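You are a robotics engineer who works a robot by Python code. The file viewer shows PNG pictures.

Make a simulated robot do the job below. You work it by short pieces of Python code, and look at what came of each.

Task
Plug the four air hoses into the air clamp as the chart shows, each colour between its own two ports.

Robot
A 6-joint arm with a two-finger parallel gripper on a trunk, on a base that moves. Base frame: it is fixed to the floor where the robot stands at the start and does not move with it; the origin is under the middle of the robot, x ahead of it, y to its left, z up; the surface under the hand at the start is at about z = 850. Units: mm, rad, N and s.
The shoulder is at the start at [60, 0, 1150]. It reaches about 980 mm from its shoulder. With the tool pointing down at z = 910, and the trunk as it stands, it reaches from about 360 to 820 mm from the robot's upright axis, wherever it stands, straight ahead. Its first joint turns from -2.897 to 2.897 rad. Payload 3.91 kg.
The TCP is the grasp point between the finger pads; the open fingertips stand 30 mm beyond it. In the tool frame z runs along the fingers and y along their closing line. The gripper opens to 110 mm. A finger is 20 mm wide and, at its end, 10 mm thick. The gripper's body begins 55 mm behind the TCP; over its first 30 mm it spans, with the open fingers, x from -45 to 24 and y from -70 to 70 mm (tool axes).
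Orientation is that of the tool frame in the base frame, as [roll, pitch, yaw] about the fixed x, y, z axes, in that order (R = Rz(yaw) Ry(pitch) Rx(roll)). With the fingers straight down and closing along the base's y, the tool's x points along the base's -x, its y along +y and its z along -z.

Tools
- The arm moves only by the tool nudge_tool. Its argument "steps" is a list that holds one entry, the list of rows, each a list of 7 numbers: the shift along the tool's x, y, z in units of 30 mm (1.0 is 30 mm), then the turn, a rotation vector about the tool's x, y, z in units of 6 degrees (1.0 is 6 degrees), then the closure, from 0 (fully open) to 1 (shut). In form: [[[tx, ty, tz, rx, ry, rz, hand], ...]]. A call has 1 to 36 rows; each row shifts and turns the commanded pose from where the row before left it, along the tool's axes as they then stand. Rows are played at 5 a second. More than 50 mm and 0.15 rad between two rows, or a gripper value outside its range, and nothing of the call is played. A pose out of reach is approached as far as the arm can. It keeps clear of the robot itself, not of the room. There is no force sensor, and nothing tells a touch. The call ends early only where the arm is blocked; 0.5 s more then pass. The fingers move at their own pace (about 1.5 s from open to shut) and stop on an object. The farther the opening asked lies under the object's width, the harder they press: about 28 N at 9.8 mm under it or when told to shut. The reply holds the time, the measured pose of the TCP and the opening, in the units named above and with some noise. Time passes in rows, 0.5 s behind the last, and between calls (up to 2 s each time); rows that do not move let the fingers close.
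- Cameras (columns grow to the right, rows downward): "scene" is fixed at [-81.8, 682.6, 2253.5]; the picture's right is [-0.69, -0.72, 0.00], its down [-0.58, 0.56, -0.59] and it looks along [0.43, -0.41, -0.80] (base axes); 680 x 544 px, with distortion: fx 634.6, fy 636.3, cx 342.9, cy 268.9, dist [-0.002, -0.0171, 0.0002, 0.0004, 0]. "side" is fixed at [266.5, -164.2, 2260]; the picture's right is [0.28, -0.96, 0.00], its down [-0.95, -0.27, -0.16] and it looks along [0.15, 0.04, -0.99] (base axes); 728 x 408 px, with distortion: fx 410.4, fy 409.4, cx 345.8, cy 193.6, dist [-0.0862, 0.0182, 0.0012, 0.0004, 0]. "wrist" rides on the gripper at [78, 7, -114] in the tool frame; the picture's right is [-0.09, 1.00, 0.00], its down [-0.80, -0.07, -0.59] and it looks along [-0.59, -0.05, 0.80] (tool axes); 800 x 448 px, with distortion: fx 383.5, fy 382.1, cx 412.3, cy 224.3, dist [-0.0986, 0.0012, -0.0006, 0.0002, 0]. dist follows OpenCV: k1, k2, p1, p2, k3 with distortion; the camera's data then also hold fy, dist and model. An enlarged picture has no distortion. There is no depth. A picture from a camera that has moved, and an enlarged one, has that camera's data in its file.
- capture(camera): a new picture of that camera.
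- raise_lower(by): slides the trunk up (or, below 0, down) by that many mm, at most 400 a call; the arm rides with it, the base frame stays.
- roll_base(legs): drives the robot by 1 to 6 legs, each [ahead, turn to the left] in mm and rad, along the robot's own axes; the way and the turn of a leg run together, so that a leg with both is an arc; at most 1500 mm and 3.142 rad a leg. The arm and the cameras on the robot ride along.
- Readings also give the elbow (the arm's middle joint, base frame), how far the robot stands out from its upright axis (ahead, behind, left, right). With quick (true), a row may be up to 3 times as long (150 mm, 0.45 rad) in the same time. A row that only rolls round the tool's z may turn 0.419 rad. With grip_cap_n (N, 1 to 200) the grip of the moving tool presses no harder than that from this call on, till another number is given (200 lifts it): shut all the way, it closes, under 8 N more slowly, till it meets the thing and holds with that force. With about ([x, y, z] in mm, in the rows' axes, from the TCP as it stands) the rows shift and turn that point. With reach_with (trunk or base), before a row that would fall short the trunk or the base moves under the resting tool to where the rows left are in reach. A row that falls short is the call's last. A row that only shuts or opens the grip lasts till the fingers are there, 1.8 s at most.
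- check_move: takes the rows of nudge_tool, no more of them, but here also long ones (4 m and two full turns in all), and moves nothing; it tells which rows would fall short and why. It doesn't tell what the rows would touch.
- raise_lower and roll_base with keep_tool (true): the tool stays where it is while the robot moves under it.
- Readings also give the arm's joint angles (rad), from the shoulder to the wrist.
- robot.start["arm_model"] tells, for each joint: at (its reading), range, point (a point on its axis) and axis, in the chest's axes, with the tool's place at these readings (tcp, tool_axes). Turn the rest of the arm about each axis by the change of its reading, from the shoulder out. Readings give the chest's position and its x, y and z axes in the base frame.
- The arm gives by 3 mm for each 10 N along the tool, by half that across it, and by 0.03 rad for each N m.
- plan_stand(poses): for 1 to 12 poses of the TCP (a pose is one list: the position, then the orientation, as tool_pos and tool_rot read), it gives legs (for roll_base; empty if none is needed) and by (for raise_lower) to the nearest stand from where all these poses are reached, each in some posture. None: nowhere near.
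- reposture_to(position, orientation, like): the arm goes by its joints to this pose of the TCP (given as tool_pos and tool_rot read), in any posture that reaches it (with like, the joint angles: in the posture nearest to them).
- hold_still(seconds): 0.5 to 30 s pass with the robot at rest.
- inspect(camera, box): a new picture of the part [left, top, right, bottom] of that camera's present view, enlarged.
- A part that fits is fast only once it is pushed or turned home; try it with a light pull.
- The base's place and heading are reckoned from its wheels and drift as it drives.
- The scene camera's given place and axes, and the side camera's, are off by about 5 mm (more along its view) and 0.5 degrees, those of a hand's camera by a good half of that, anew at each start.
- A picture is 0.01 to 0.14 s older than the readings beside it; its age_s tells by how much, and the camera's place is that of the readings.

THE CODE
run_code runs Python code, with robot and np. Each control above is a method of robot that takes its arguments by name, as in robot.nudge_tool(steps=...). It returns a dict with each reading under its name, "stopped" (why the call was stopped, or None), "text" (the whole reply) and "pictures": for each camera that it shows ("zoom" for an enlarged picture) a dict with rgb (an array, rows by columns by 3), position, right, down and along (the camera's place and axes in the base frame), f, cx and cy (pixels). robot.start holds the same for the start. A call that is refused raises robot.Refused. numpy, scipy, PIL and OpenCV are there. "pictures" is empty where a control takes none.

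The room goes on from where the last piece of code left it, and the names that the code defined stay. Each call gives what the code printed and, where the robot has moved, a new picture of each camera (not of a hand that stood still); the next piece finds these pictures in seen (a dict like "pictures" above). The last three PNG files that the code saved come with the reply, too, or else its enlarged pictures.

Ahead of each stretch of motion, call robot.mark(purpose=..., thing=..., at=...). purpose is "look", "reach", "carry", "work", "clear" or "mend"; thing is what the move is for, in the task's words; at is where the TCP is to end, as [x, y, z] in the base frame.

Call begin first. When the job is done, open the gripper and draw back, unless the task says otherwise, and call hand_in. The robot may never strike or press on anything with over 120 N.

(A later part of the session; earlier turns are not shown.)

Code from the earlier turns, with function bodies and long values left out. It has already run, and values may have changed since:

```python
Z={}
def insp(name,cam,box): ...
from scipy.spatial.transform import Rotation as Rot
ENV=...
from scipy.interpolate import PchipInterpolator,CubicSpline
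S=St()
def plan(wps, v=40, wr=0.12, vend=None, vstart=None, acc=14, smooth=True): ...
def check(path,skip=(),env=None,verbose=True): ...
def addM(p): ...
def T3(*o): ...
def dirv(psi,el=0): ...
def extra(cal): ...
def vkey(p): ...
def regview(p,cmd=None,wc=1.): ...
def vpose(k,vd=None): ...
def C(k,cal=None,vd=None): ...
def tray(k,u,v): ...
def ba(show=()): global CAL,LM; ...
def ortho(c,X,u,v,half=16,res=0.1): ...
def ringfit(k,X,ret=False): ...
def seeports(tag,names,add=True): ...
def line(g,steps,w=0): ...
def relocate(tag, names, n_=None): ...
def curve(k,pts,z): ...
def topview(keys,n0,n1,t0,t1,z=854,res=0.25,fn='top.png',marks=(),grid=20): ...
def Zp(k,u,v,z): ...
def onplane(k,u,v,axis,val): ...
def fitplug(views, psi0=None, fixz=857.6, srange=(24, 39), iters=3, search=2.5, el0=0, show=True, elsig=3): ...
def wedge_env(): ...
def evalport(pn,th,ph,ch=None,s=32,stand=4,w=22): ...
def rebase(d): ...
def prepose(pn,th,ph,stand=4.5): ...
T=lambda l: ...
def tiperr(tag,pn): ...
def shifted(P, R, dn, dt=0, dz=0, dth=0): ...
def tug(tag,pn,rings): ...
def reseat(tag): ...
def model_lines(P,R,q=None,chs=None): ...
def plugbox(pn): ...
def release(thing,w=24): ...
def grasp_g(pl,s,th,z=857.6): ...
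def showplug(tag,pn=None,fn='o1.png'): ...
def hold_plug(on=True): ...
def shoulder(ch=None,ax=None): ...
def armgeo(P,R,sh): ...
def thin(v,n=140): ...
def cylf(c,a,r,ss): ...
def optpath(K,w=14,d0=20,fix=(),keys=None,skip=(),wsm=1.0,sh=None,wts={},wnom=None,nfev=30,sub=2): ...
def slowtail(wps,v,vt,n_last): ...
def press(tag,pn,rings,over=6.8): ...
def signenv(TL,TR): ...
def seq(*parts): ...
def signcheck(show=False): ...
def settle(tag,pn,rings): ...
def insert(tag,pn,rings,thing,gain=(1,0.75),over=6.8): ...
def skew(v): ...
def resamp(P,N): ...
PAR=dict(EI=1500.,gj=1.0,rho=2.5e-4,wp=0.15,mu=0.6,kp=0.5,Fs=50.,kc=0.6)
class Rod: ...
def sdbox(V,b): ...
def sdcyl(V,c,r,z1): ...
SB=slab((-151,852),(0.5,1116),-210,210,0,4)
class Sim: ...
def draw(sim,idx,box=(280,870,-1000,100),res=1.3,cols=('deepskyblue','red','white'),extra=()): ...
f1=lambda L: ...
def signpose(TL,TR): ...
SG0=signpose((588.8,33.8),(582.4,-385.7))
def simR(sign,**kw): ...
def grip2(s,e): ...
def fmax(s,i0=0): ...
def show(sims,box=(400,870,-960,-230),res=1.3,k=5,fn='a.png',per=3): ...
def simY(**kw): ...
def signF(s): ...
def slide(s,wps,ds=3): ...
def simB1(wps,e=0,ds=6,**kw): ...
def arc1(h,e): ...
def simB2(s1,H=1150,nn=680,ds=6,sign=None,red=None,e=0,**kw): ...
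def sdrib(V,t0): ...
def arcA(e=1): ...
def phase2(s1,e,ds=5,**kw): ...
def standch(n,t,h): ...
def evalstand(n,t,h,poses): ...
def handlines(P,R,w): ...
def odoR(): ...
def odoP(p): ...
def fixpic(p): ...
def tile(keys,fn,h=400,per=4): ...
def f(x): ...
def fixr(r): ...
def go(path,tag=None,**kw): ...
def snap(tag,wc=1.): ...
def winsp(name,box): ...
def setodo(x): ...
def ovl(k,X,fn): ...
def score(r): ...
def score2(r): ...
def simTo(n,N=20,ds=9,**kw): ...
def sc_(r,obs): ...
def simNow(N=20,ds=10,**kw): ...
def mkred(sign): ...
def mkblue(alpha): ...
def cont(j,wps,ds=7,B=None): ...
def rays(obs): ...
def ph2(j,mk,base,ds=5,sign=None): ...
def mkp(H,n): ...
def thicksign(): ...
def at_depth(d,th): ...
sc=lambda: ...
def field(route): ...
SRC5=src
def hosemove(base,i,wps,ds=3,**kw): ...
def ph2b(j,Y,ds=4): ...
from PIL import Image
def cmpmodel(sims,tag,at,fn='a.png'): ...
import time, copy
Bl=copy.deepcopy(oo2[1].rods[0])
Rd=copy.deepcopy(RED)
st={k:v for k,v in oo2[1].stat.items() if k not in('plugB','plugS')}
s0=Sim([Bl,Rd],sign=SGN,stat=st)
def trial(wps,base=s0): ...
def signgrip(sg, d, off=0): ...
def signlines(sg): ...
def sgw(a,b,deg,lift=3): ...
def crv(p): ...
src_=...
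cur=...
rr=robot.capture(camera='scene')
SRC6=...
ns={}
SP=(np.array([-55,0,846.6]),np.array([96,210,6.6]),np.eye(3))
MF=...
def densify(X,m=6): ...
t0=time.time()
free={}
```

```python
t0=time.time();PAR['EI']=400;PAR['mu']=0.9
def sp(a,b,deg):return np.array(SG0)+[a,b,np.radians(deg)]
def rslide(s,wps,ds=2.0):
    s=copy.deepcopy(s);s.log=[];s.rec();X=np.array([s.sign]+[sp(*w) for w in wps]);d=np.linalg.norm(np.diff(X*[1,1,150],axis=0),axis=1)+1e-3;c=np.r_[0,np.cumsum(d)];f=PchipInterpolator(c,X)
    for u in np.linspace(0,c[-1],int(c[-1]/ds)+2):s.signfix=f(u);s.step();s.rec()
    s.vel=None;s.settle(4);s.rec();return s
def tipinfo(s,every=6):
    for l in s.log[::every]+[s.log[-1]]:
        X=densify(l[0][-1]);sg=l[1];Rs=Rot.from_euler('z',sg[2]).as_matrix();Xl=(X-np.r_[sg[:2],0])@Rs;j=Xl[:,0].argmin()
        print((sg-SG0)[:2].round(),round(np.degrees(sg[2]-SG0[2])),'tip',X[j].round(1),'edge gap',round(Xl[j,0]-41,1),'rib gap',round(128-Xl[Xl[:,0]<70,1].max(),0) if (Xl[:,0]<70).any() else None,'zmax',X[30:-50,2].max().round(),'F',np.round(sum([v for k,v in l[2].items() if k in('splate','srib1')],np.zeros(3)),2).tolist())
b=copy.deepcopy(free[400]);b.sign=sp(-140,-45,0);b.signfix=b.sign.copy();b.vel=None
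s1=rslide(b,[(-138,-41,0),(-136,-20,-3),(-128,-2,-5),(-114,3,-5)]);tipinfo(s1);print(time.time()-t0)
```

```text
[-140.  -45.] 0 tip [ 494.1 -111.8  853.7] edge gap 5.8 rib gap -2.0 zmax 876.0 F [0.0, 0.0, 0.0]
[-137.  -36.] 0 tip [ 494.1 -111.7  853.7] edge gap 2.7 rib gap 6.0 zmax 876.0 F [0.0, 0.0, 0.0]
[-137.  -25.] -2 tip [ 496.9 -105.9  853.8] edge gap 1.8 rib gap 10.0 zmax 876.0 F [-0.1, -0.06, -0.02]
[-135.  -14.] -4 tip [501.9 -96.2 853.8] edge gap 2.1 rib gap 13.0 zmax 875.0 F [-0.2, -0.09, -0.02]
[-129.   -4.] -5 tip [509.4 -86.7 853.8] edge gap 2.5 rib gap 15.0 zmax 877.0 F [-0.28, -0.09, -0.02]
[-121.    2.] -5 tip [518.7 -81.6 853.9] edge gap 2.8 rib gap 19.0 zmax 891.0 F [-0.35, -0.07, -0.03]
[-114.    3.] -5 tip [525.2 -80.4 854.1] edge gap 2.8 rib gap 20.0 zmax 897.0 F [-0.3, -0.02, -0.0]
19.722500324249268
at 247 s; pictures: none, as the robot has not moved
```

```python
t0=time.time()
print('C push');sC=rslide(s1,[(-80,5,-3),(-40,5,0)],ds=2.5);tipinfo(sC,4)
print('A drag right');sA=rslide(s1,[(-116,-30,-7),(-114,-65,-10)],ds=2.5);tipinfo(sA,4);print(time.time()-t0)
```

```text
C push
[-114.    3.] -5 tip [525.2 -80.4 854.1] edge gap 2.8 rib gap 20.0 zmax 897.0 F [-0.3, -0.02, -0.0]
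[-107.    4.] -5 tip [531.8 -79.5 854.2] edge gap 2.9 rib gap 20.0 zmax 901.0 F [-0.41, -0.07, 0.0]
[-97.   4.] -4 tip [540.5 -78.3 854.5] edge gap 2.9 rib gap 21.0 zmax 905.0 F [-0.42, -0.08, 0.0]
[-88.   5.] -3 tip [549.  -77.4 854.9] edge gap 2.8 rib gap 22.0 zmax 907.0 F [-0.43, -0.08, 0.02]
[-78.   5.] -3 tip [557.5 -76.8 855.1] edge gap 2.7 rib gap 16.0 zmax 909.0 F [-0.44, -0.07, 0.03]
[-69.   5.] -2 tip [565.  -67.6 871.6] edge gap 1.3 rib gap 5.0 zmax 910.0 F [-0.44, -0.08, 0.03]
[-59.   5.] -2 tip [568.7 -70.  890. ] edge gap -3.1 rib gap 1.0 zmax 910.0 F [-0.43, -0.09, 0.04]
[-50.   5.] -1 tip [569.6 -80.8 904.2] edge gap -10.1 rib gap -3.0 zmax 910.0 F [-0.4, -0.09, 0.03]
[-40.   5.] 0 tip [569.9 -81.  901.5] edge gap -18.1 rib gap -3.0 zmax 908.0 F [-0.29, -0.09, -0.05]
[-40.   5.] 0 tip [569.6 -81.2 901.4] edge gap -18.4 rib gap -3.0 zmax 908.0 F [-0.21, -0.04, -0.07]
A drag right
[-114.    3.] -5 tip [525.2 -80.4 854.1] edge gap 2.8 rib gap 20.0 zmax 897.0 F [-0.3, -0.02, -0.0]
[-115.   -4.] -5 tip [524.7 -88.1 854. ] edge gap 2.5 rib gap 16.0 zmax 896.0 F [-0.26, 0.03, -0.09]
[-116.  -14.] -6 tip [524.5 -98.5 853.9] edge gap 2.1 rib gap 11.0 zmax 893.0 F [-0.25, -0.02, -0.13]
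[-116.  -24.] -7 tip [ 524.8 -109.   853.8] edge gap 1.8 rib gap 6.0 zmax 889.0 F [-0.25, -0.04, -0.14]
[-116.  -34.] -7 tip [ 525.8 -119.6  854. ] edge gap 1.8 rib gap -1.0 zmax 882.0 F [-0.26, -0.05, -0.12]
[-116.  -43.] -8 tip [ 527.5 -130.2  854.3] edge gap 2.2 rib gap -8.0 zmax 874.0 F [-0.25, -0.07, -0.11]
[-115.  -53.] -9 tip [ 530.  -122.7  857.7] edge gap -0.2 rib gap -14.0 zmax 871.0 F [-0.24, -0.1, -0.08]
[-114.  -63.] -10 tip [ 513.9 -138.9  858.8] edge gap -17.5 rib gap -14.0 zmax 877.0 F [-0.09, 0.07, -0.05]
[-114.  -65.] -10 tip [ 514.9 -141.7  858.9] edge gap -17.2 rib gap -16.0 zmax 877.0 F [-0.08, 0.1, -0.05]
19.731842756271362
at 247 s; pictures: none, as the robot has not moved
```

```python
t0=time.time()
print('B');sB=rslide(s1,[(-150,12,-8),(-162,18,-14),(-152,5,-15),(-145,-15,-15),(-135,-30,-15)],ds=2.5);tipinfo(sB,4);print(time.time()-t0)
```

```text
B
[-114.    3.] -5 tip [525.2 -80.4 854.1] edge gap 2.8 rib gap 20.0 zmax 897.0 F [-0.3, -0.02, -0.0]
[-123.    5.] -5 tip [516.1 -80.4 855.3] edge gap 2.2 rib gap 21.0 zmax 890.0 F [-0.17, -0.07, -0.01]
[-133.    7.] -6 tip [506.8 -79.  855.6] edge gap 2.3 rib gap 21.0 zmax 876.0 F [-0.1, -0.05, 0.01]
[-142.    9.] -7 tip [497.9 -79.9 856.8] edge gap 1.2 rib gap 24.0 zmax 875.0 F [-0.05, -0.04, -0.02]
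[-150.   12.] -8 tip [492.6 -98.  855. ] edge gap 4.8 rib gap 37.0 zmax 876.0 F [0.0, 0.0, 0.0]
[-157.   15.] -11 tip [492.6 -98.2 855. ] edge gap 9.3 rib gap 37.0 zmax 876.0 F [0.0, 0.0, 0.0]
[-162.   18.] -14 tip [492.6 -98.3 855. ] edge gap 10.5 rib gap 34.0 zmax 876.0 F [0.0, 0.0, 0.0]
[-158.   13.] -15 tip [492.6 -98.4 855. ] edge gap 3.9 rib gap 27.0 zmax 876.0 F [0.0, 0.0, 0.0]
[-151.    3.] -15 tip [ 496.4 -107.2  855.3] edge gap 0.8 rib gap 22.0 zmax 875.0 F [-0.08, -0.01, -0.04]
[-148.   -6.] -15 tip [ 499.3 -116.9  855.4] edge gap 0.6 rib gap 16.0 zmax 876.0 F [-0.09, 0.0, -0.05]
[-145.  -16.] -15 tip [ 497.5 -124.4  856.3] edge gap -4.9 rib gap 12.0 zmax 876.0 F [-0.02, 0.02, -0.03]
[-140.  -24.] -15 tip [ 494.7 -115.8  856.6] edge gap -17.1 rib gap 2.0 zmax 877.0 F [-0.02, 0.02, -0.03]
[-135.  -30.] -15 tip [ 496.5 -121.6  856.4] edge gap -19.9 rib gap -0.0 zmax 877.0 F [-0.02, 0.02, -0.03]
[-135.  -30.] -15 tip [ 496.5 -121.6  856.4] edge gap -19.9 rib gap -0.0 zmax 877.0 F [-0.02, 0.02, -0.03]
9.096670627593994
at 247 s; pictures: none, as the robot has not moved
```

```python
t0=time.time()
print('blue tip',[Zp('sg3',u,v,858).round() for u,v in((322,92),(290,63),(285,127))])
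WB=[(-138,8,-7),(-149,20,-11),(-152,34,-14),(-149,18,-14),(-146,-2,-14),(-141,-18,-14),(-130,-20,-12)]
for EI,mu in((200,1.0),(300,0.6),(400,1.2)):
    PAR['EI']=EI;PAR['mu']=mu
    b=copy.deepcopy(free[250]);b.sign=sp(-140,-45,0);b.signfix=b.sign.copy();b.vel=None;b.settle(5)
    s1=rslide(b,[(-138,-41,0),(-136,-20,-3),(-128,-2,-5),(-114,8,-5)],ds=2.5)
    print(EI,mu);sB=rslide(s1,WB,ds=2.5);tipinfo(sB,5);print(time.time()-t0)
```

```text
blue tip [array([ 430., -134.,  858.]), array([ 449., -169.,  858.]), array([ 475., -116.,  858.])]
200 1.0
[-114.    8.] -5 tip [523.1 -95.7 853.4] edge gap 2.9 rib gap 20.0 zmax 860.0 F [-0.21, -0.03, -0.03]
[-125.    8.] -5 tip [514.7 -78.  854.1] edge gap 2.9 rib gap 20.0 zmax 862.0 F [-0.09, -0.05, -0.01]
[-136.    8.] -7 tip [505.2 -79.3 854.2] edge gap 2.7 rib gap 21.0 zmax 865.0 F [-0.04, -0.03, 0.0]
[-145.   12.] -9 tip [497.2 -84.2 856.2] edge gap 1.1 rib gap 27.0 zmax 870.0 F [-0.0, -0.01, -0.01]
[-150.   23.] -12 tip [496.5 -84.8 855.6] edge gap 3.4 rib gap 33.0 zmax 870.0 F [0.0, 0.0, 0.0]
[-152.   34.] -14 tip [496.1 -85.1 855.6] edge gap 4.8 rib gap 41.0 zmax 870.0 F [0.0, 0.0, 0.0]
[-150.   24.] -14 tip [495.2 -87.6 856.5] edge gap 0.1 rib gap 33.0 zmax 870.0 F [-0.01, 0.0, -0.01]
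[-148.   11.] -14 tip [ 495.4 -100.9  856.6] edge gap -1.8 rib gap 27.0 zmax 870.0 F [-0.03, 0.0, -0.03]
[-146.   -2.] -14 tip [ 496.5 -113.3  856.6] edge gap -2.4 rib gap 22.0 zmax 870.0 F [-0.03, 0.0, -0.04]
[-143.  -15.] -14 tip [ 499.2 -127.   856.5] edge gap -2.8 rib gap 14.0 zmax 871.0 F [-0.01, 0.02, -0.03]
[-135.  -20.] -13 tip [ 507.3 -112.8  859.1] edge gap -5.7 rib gap 13.0 zmax 869.0 F [-0.04, -0.0, -0.04]
[-130.  -20.] -12 tip [ 499.4 -126.9  856.3] edge gap -13.7 rib gap 15.0 zmax 871.0 F [-0.02, 0.01, -0.04]
6.091922283172607
300 0.6
[-114.    8.] -5 tip [523.  -97.  853.3] edge gap 2.9 rib gap 20.0 zmax 862.0 F [-0.3, -0.05, -0.02]
[-125.    8.] -5 tip [514.4 -79.3 854.6] edge gap 2.8 rib gap 21.0 zmax 867.0 F [-0.16, -0.04, 0.01]
[-136.    8.] -7 tip [503.3 -81.9 856.6] edge gap 1.1 rib gap 23.0 zmax 872.0 F [-0.12, -0.03, -0.04]
[-145.   12.] -9 tip [495.2 -85.9 857.4] edge gap -0.6 rib gap 29.0 zmax 873.0 F [-0.03, -0.02, -0.04]
[-150.   23.] -12 tip [ 492.8 -103.3  854.5] edge gap 3.8 rib gap 44.0 zmax 874.0 F [0.0, 0.0, 0.0]
[-152.   34.] -14 tip [ 492.8 -103.4  854.5] edge gap 6.2 rib gap 53.0 zmax 874.0 F [0.0, 0.0, 0.0]
[-150.   24.] -14 tip [ 492.8 -103.4  854.5] edge gap 1.8 rib gap 43.0 zmax 874.0 F [0.0, 0.0, 0.0]
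[-148.   11.] -14 tip [ 495.  -115.   854.9] edge gap 1.5 rib gap 36.0 zmax 874.0 F [-0.01, 0.01, -0.03]
[-146.   -2.] -14 tip [ 498.4 -125.9  853.9] edge gap 2.7 rib gap 29.0 zmax 874.0 F [-0.02, 0.02, -0.02]
[-143.  -15.] -14 tip [ 505.1 -118.   857.2] edge gap 0.6 rib gap 19.0 zmax 874.0 F [-0.03, 0.04, -0.03]
[-135.  -20.] -13 tip [ 511.  -121.5  857.2] edge gap 0.1 rib gap 16.0 zmax 874.0 F [-0.09, 0.01, -0.04]
[-130.  -20.] -12 tip [ 515.2 -120.8  857.1] edge gap 0.4 rib gap 15.0 zmax 873.0 F [-0.12, -0.02, -0.04]
11.93076229095459
400 1.2
[-114.    8.] -5 tip [525.1 -76.4 855. ] edge gap 2.8 rib gap 22.0 zmax 896.0 F [-0.35, -0.03, 0.02]
[-125.    8.] -5 tip [513.7 -77.7 856.3] edge gap 1.9 rib gap 22.0 zmax 887.0 F [-0.09, -0.04, 0.01]
[-136.    8.] -7 tip [504.6 -79.  856.1] edge gap 2.0 rib gap 21.0 zmax 875.0 F [-0.05, -0.03, 0.01]
[-145.   12.] -9 tip [497.4 -80.4 857.1] edge gap 0.6 rib gap 25.0 zmax 875.0 F [-0.04, -0.04, -0.02]
[-150.   23.] -12 tip [493.4 -89.6 856. ] edge gap 1.4 rib gap 37.0 zmax 875.0 F [0.0, 0.0, 0.0]
[-152.   34.] -14 tip [493.3 -91.  855.9] edge gap 3.6 rib gap 46.0 zmax 875.0 F [0.0, 0.0, 0.0]
[-150.   24.] -14 tip [493.6 -96.2 855.9] edge gap 0.8 rib gap 38.0 zmax 875.0 F [-0.03, -0.0, -0.01]
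[-148.   11.] -14 tip [ 495.2 -109.6  855.7] edge gap 0.3 rib gap 33.0 zmax 876.0 F [-0.04, -0.01, -0.03]
[-146.   -2.] -14 tip [ 496.8 -122.   855.6] edge gap 0.1 rib gap 27.0 zmax 876.0 F [-0.02, 0.02, -0.03]
[-143.  -15.] -14 tip [ 502.3 -112.4  860.2] edge gap -3.5 rib gap 17.0 zmax 876.0 F [-0.01, 0.03, -0.03]
[-135.  -20.] -13 tip [ 502.2 -111.4  860.3] edge gap -10.9 rib gap 15.0 zmax 877.0 F [-0.02, 0.02, -0.04]
[-130.  -20.] -12 tip [ 502.9 -110.3  860.3] edge gap -13.9 rib gap 16.0 zmax 877.0 F [-0.04, 0.02, -0.04]
17.951106071472168
at 247 s; pictures: none, as the robot has not moved
```

```python
PP=plan([sgw(-120,8,-5,2),sgw(-138,9,-7,2.2),sgw(-149,20,-11,2),sgw(-152,34,-14,0.6)],v=11,wr=0.04)
check(PP,env={k:v for k,v in ENV.items() if k in('chart','table')})
go(PP)
snap('sg4');winsp('r_w',[150,60,400,240]);insp('r_s','scene',[335,262,395,322]);insp('r_d','side',[300,135,360,185])
for k,fn in (('r_s','a.png'),('r_d','b.png'),('r_w','c.png')):
    im=Image.fromarray(Z[k]['rgb']);im.resize((im.width*2,im.height*2),Image.LANCZOS).save(fn)
```

```text
6 rows [((155.2, 0), ('wrist', 'chart')), ((175.5, 0), ('flange', 'chart')), ((189.7, 0), ('body', 'chart')), ((211.2, 0), ('fore', 'chart')), ((225.0, 0), ('cam', 'chart')), ((232.4, 5), ('finger', 'table'))] q end [-0.75, 0.43, 0.0, 1.81, 0.39, 1.29, -0.94]
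t 248.3 cmd [ 423.9 -139.4 1094.9   75.1   -0.   -29.9] meas [ 423.9 -137.  1097.5   75.1   -0.1  -29.7] w 2.9 chest [  98.5 -420.6 1149.2] q [-43.  25.   0. 103.  22.  74. -53.]
cam-derived [ 424.9 -137.5 1096.2   75.    -0.   -29.7] fused [ 424.2 -137.9 1096.2   75.1   -0.   -29.8]
at 248 s; pictures: scene, wrist, side, a.png, b.png, c.png
```

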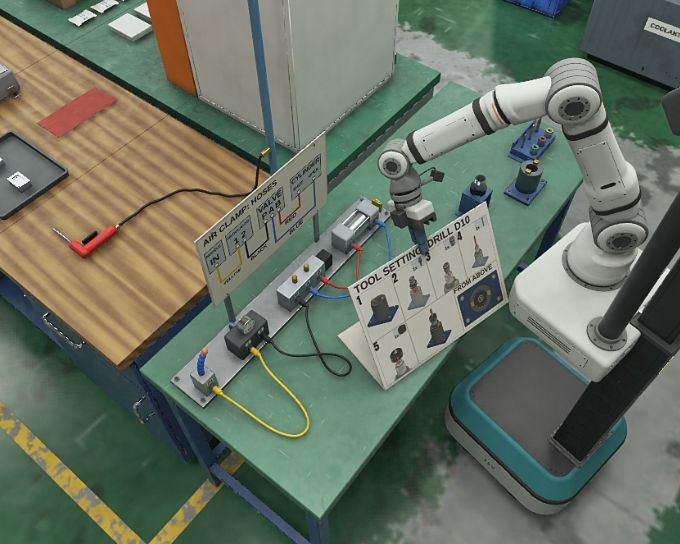

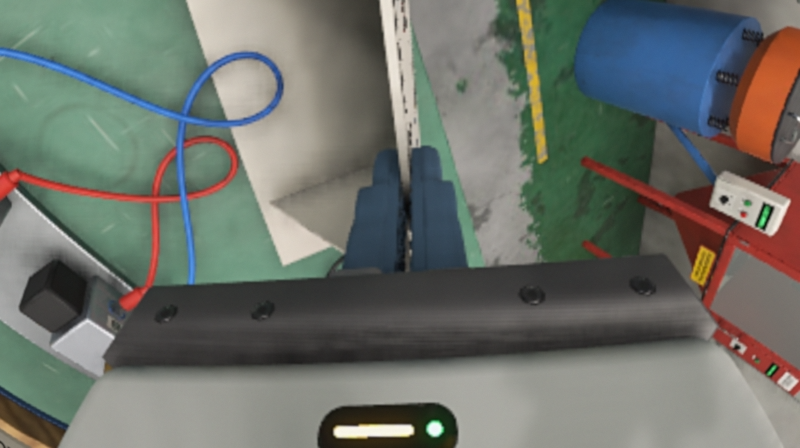

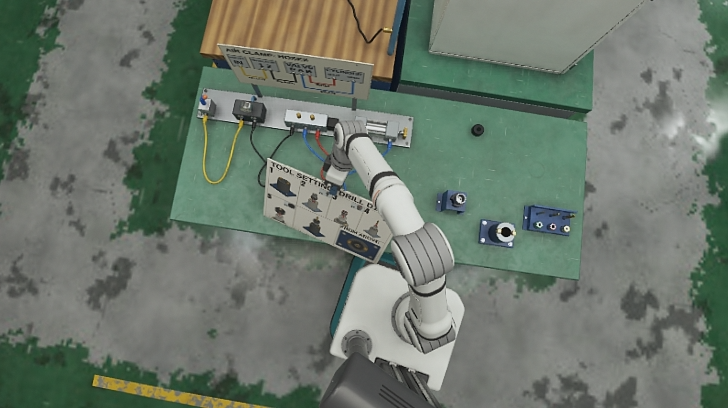

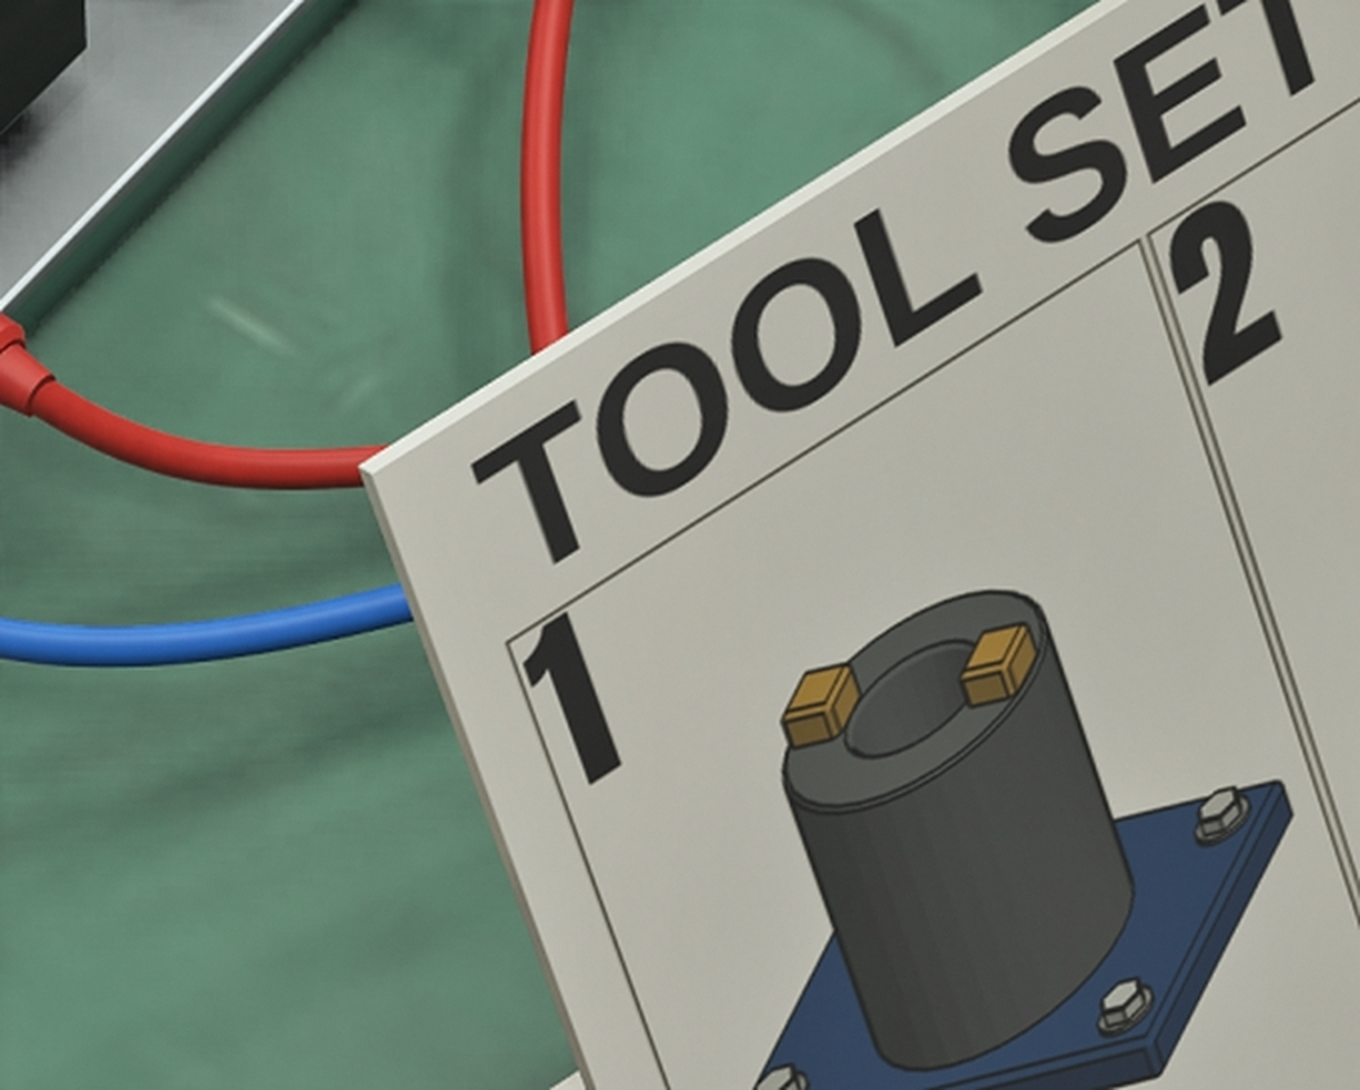

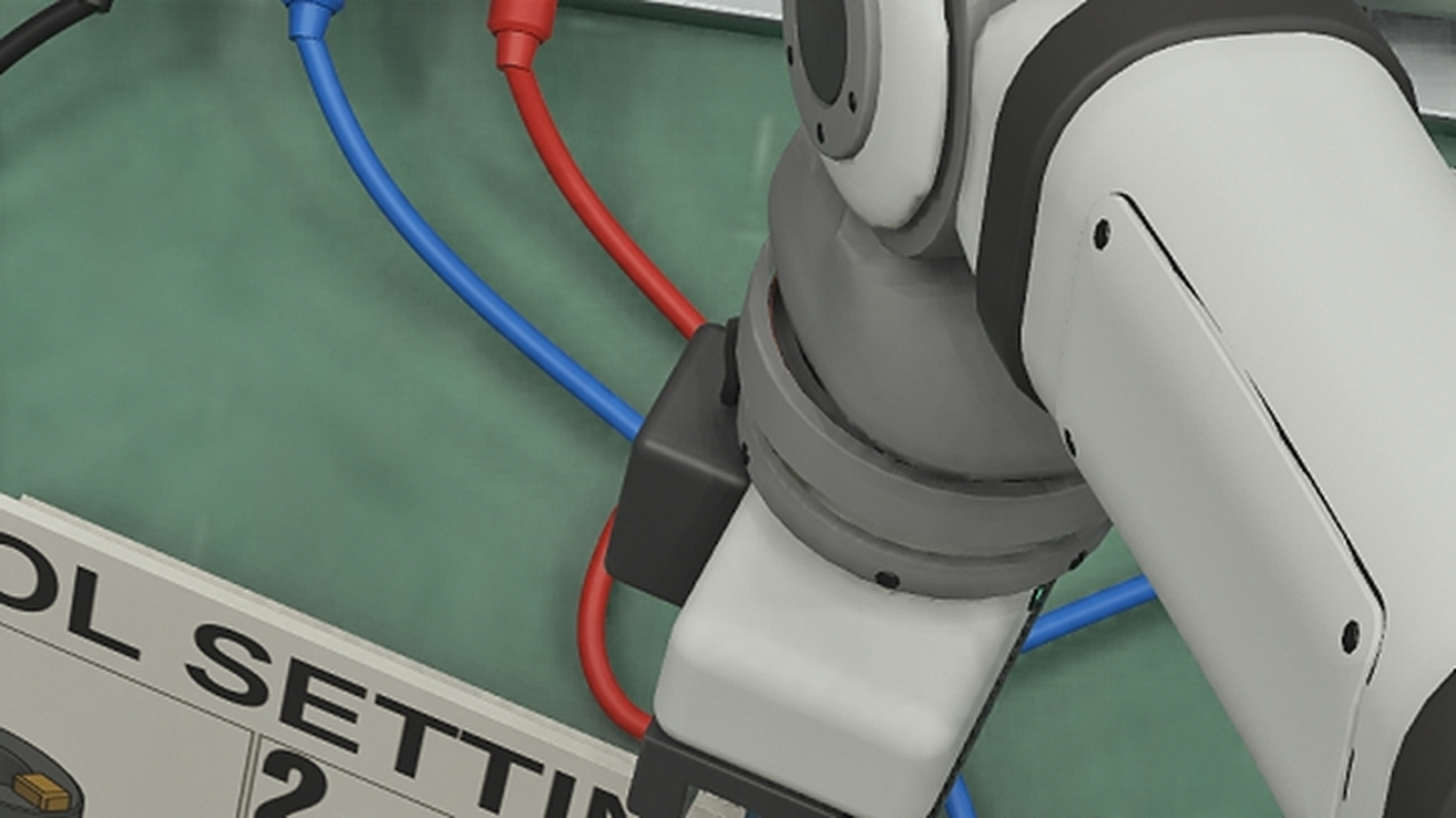

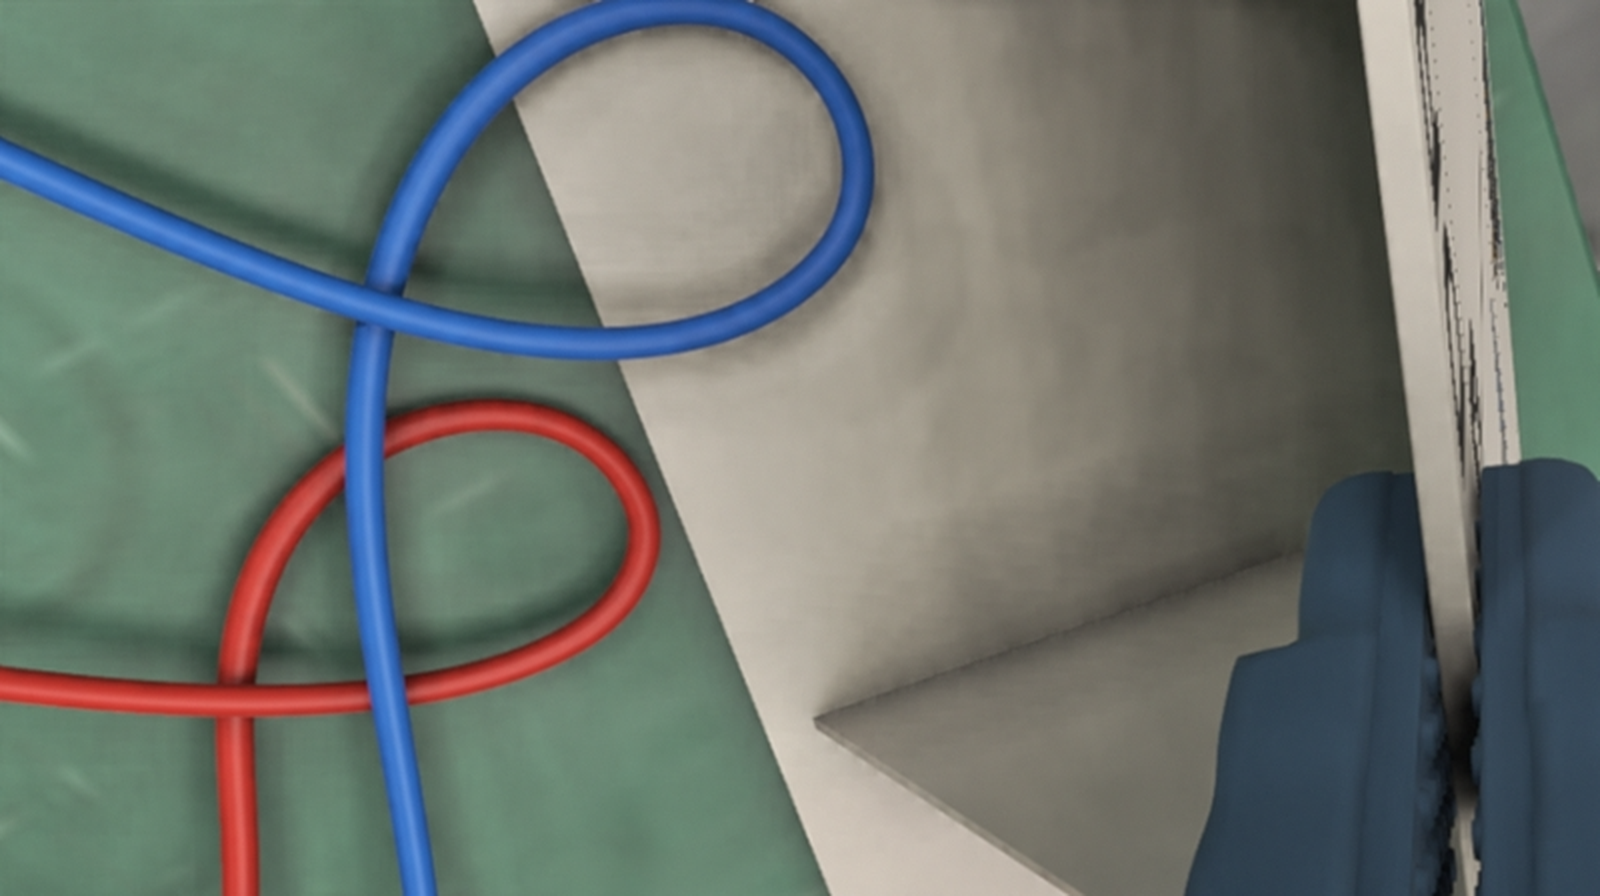

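```python
PP=plan([sgw(-151.5,31,-14,-0.6),sgw(-149,17,-14,-0.6),sgw(-145.5,0,-14,-0.6)],v=7,wr=0.04)
print(len(PP));go(PP)
snap('sg5');winsp('r_w',[150,70,400,250]);insp('r_s','scene',[335,272,395,352])
for k,fn in (('r_s','a.png'),('r_w','c.png')):
    im=Image.fromarray(Z[k]['rgb']);im.resize((im.width*2,im.height*2),Image.LANCZOS).save(fn)
```

```text
6
t 249.9 cmd [ 430.4 -173.4 1093.7   75.1    0.   -29.9] meas [ 431.2 -171.4 1095.1   75.    -0.1  -30. ] w 2.9 chest [  98.4 -420.9 1149.3] q [-39.  24.   0. 106.  21.  74. -57.]
cam-derived [ 430.9 -171.3 1094.4   75.2    0.   -30. ] fused [ 430.8 -172.  1094.4   75.1   -0.   -30. ]
at 250 s; pictures: scene, wrist, side, a.png, c.png
```

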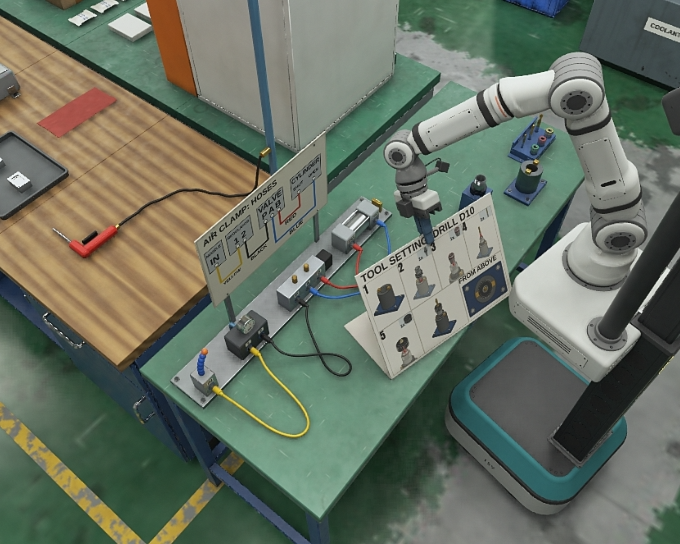

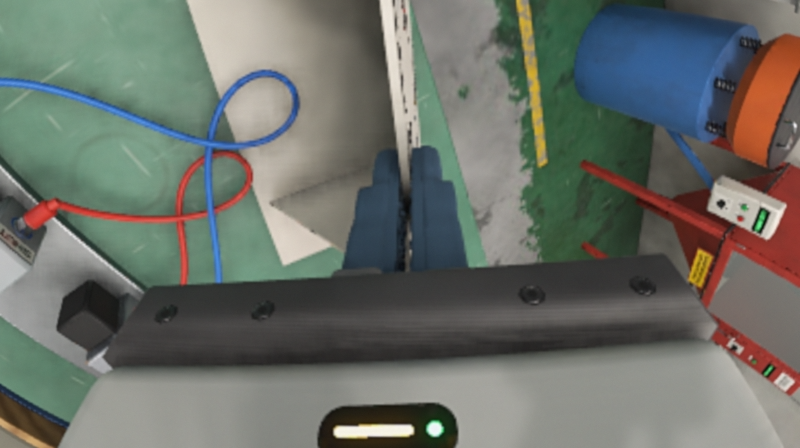

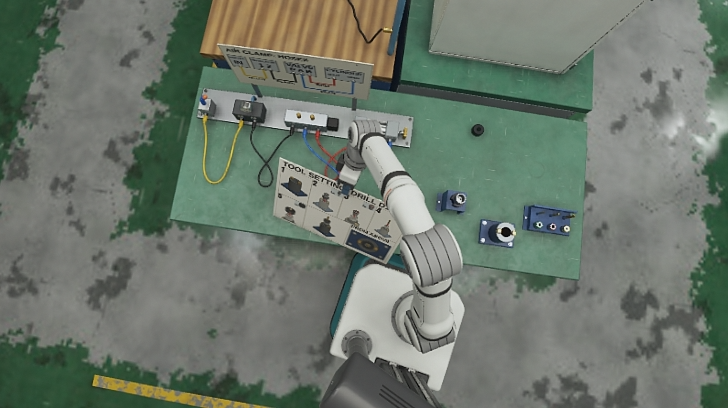

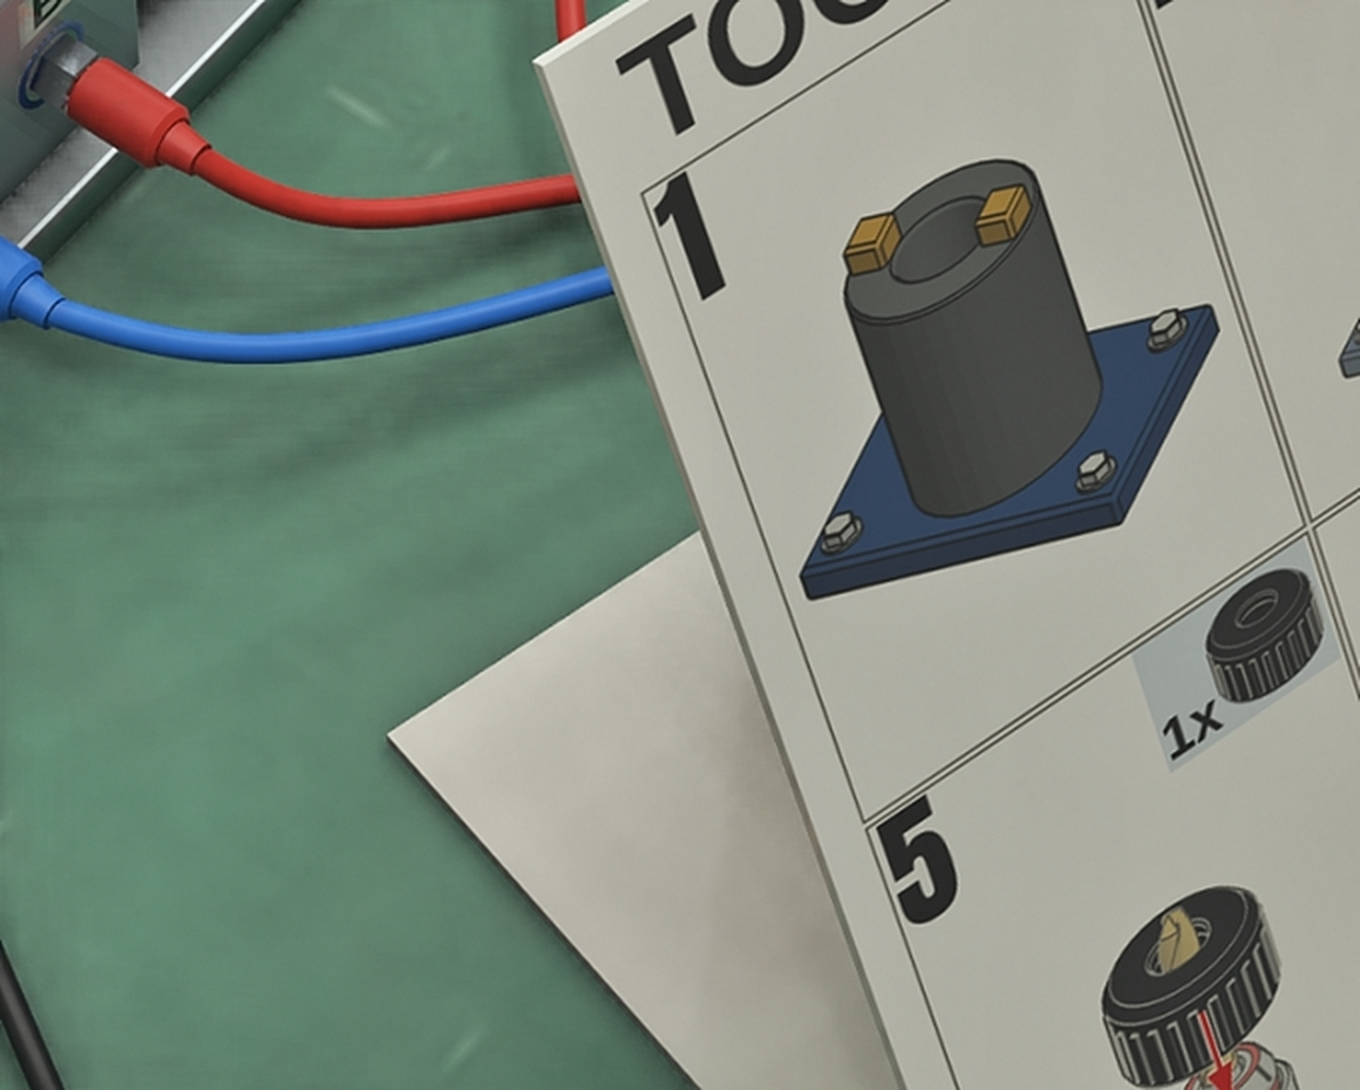

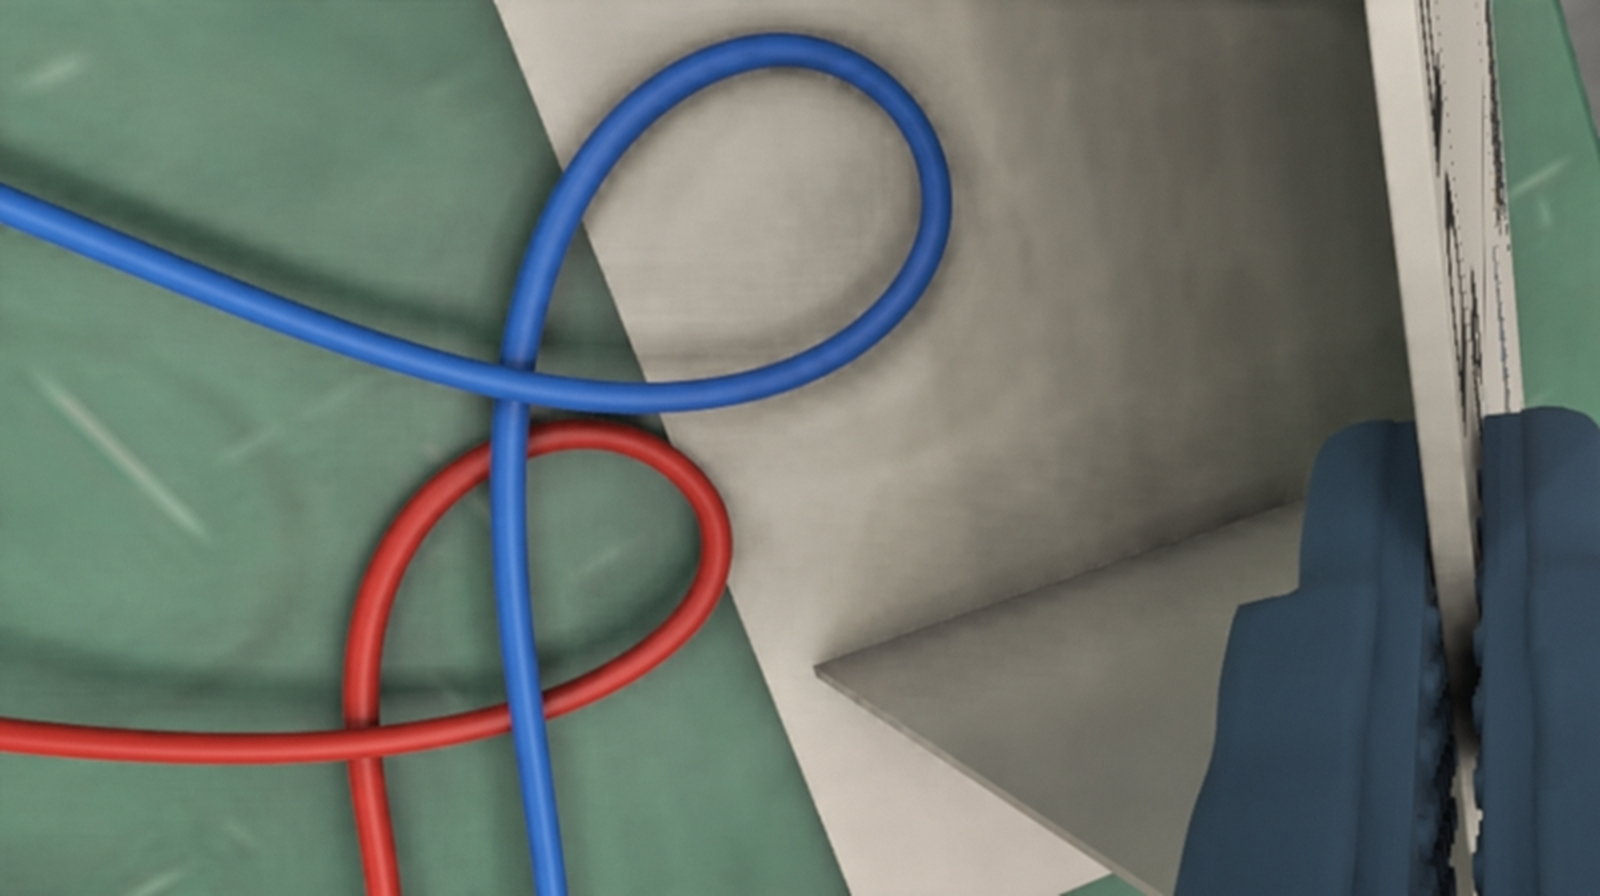

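```python
PP=plan([sgw(-140,-8,-14,-0.4),sgw(-122,-12,-13.5,-0.2)],v=7,wr=0.04)
print(len(PP));go(PP)
snap('sg6');winsp('r_w',[150,70,400,250])
im=Image.fromarray(Z['r_w']['rgb']);im.resize((im.width*2,im.height*2),Image.LANCZOS).save('c.png')
```

```text
5
t 251.2 cmd [ 453.8 -185.4 1094.1   75.6    0.   -29.9] meas [ 453.9 -183.9 1094.8   75.6   -0.   -30.1] w 2.9 chest [  98.7 -421.  1149.2] q [-37.  25.   0. 103.  19.  76. -58.]
cam-derived [ 455.4 -183.9 1095.7   75.8   -0.1  -29.9] fused [ 454.4 -184.4 1094.8   75.7   -0.   -30. ]
at 251 s; pictures: scene, wrist, side, c.png
```

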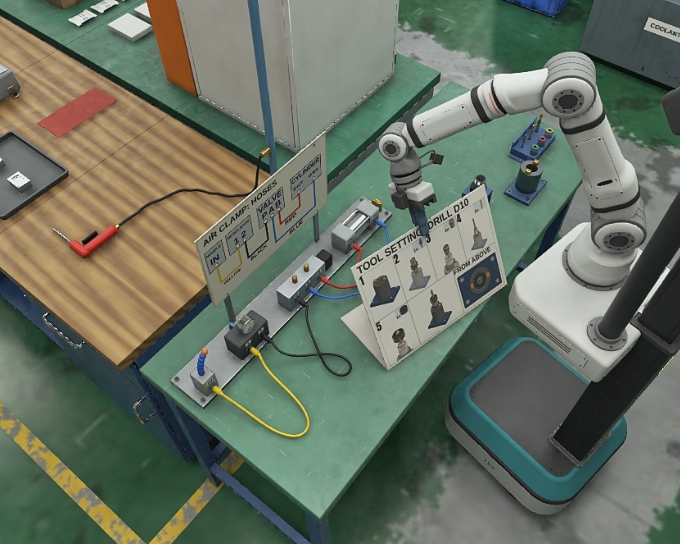

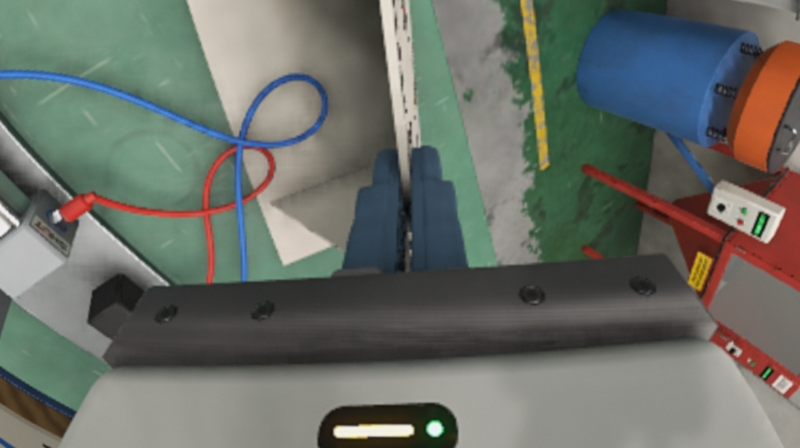

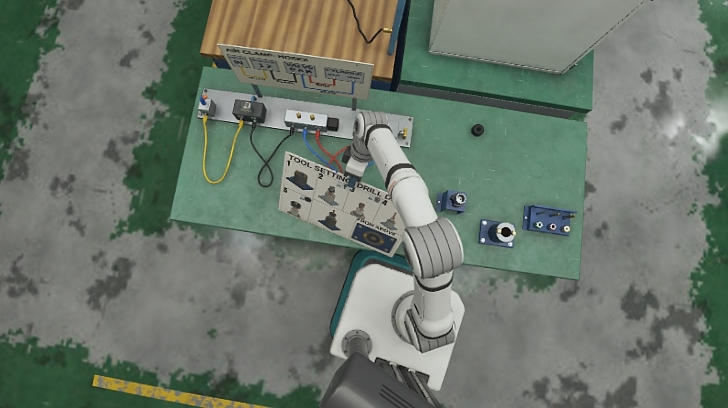

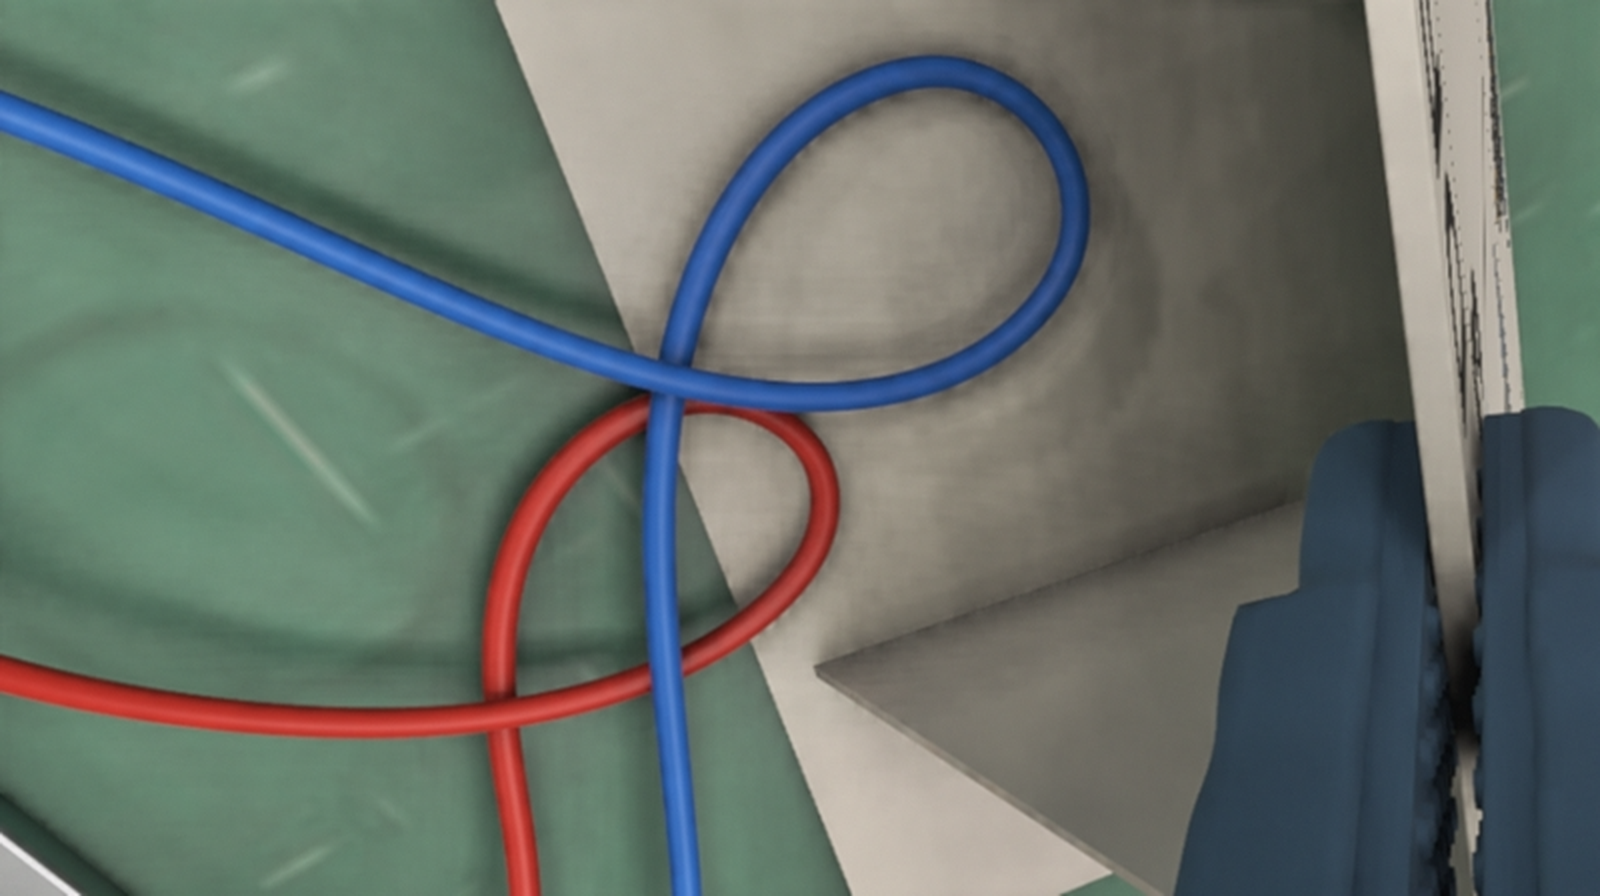

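```python
PP=plan([sgw(-104,-3,-10.5,0.6),sgw(-70,5,-4.5,1),sgw(-42,6,-0.8,0.8),sgw(-24,6,0,0)],v=13,wr=0.04)
check(PP,env={k:v for k,v in ENV.items() if k in('chart','table','post')})
go(PP)
snap('sg7');winsp('r_w',[100,40,420,290]);insp('r_s','scene',[285,255,385,355])
for k,fn in (('r_s','a.png'),('r_w','c.png')):
    im=Image.fromarray(Z[k]['rgb']);im.resize((im.width*2,im.height*2),Image.LANCZOS).save(fn)
```

```text
9 rows [((64.0, 8), ('wrist', 'chart')), ((76.6, 8), ('flange', 'chart')), ((91.8, 8), ('body', 'chart')), ((121.9, 8), ('cam', 'chart')), ((125.6, 8), ('fore', 'chart')), ((147.7, 8), ('finger', 'chart')), ((232.1, 0), ('finger', 'table'))] q end [-0.63, 0.69, 0.0, 1.36, 0.22, 1.56, -1.17]
t 253.5 cmd [ 551.5 -169.8 1094.3   89.1    0.   -29.9] meas [ 551.5 -168.9 1095.2   88.9    0.   -29.8] w 2.9 chest [  98.6 -421.  1149.2] q [-36.  39.   0.  78.  13.  89. -67.]
cam-derived [ 551.5 -169.9 1095.9   89.1    0.1  -29.8] fused [ 551.5 -169.5 1095.1   89.     0.   -29.8]
at 254 s; pictures: scene, wrist, side, a.png, c.png
```

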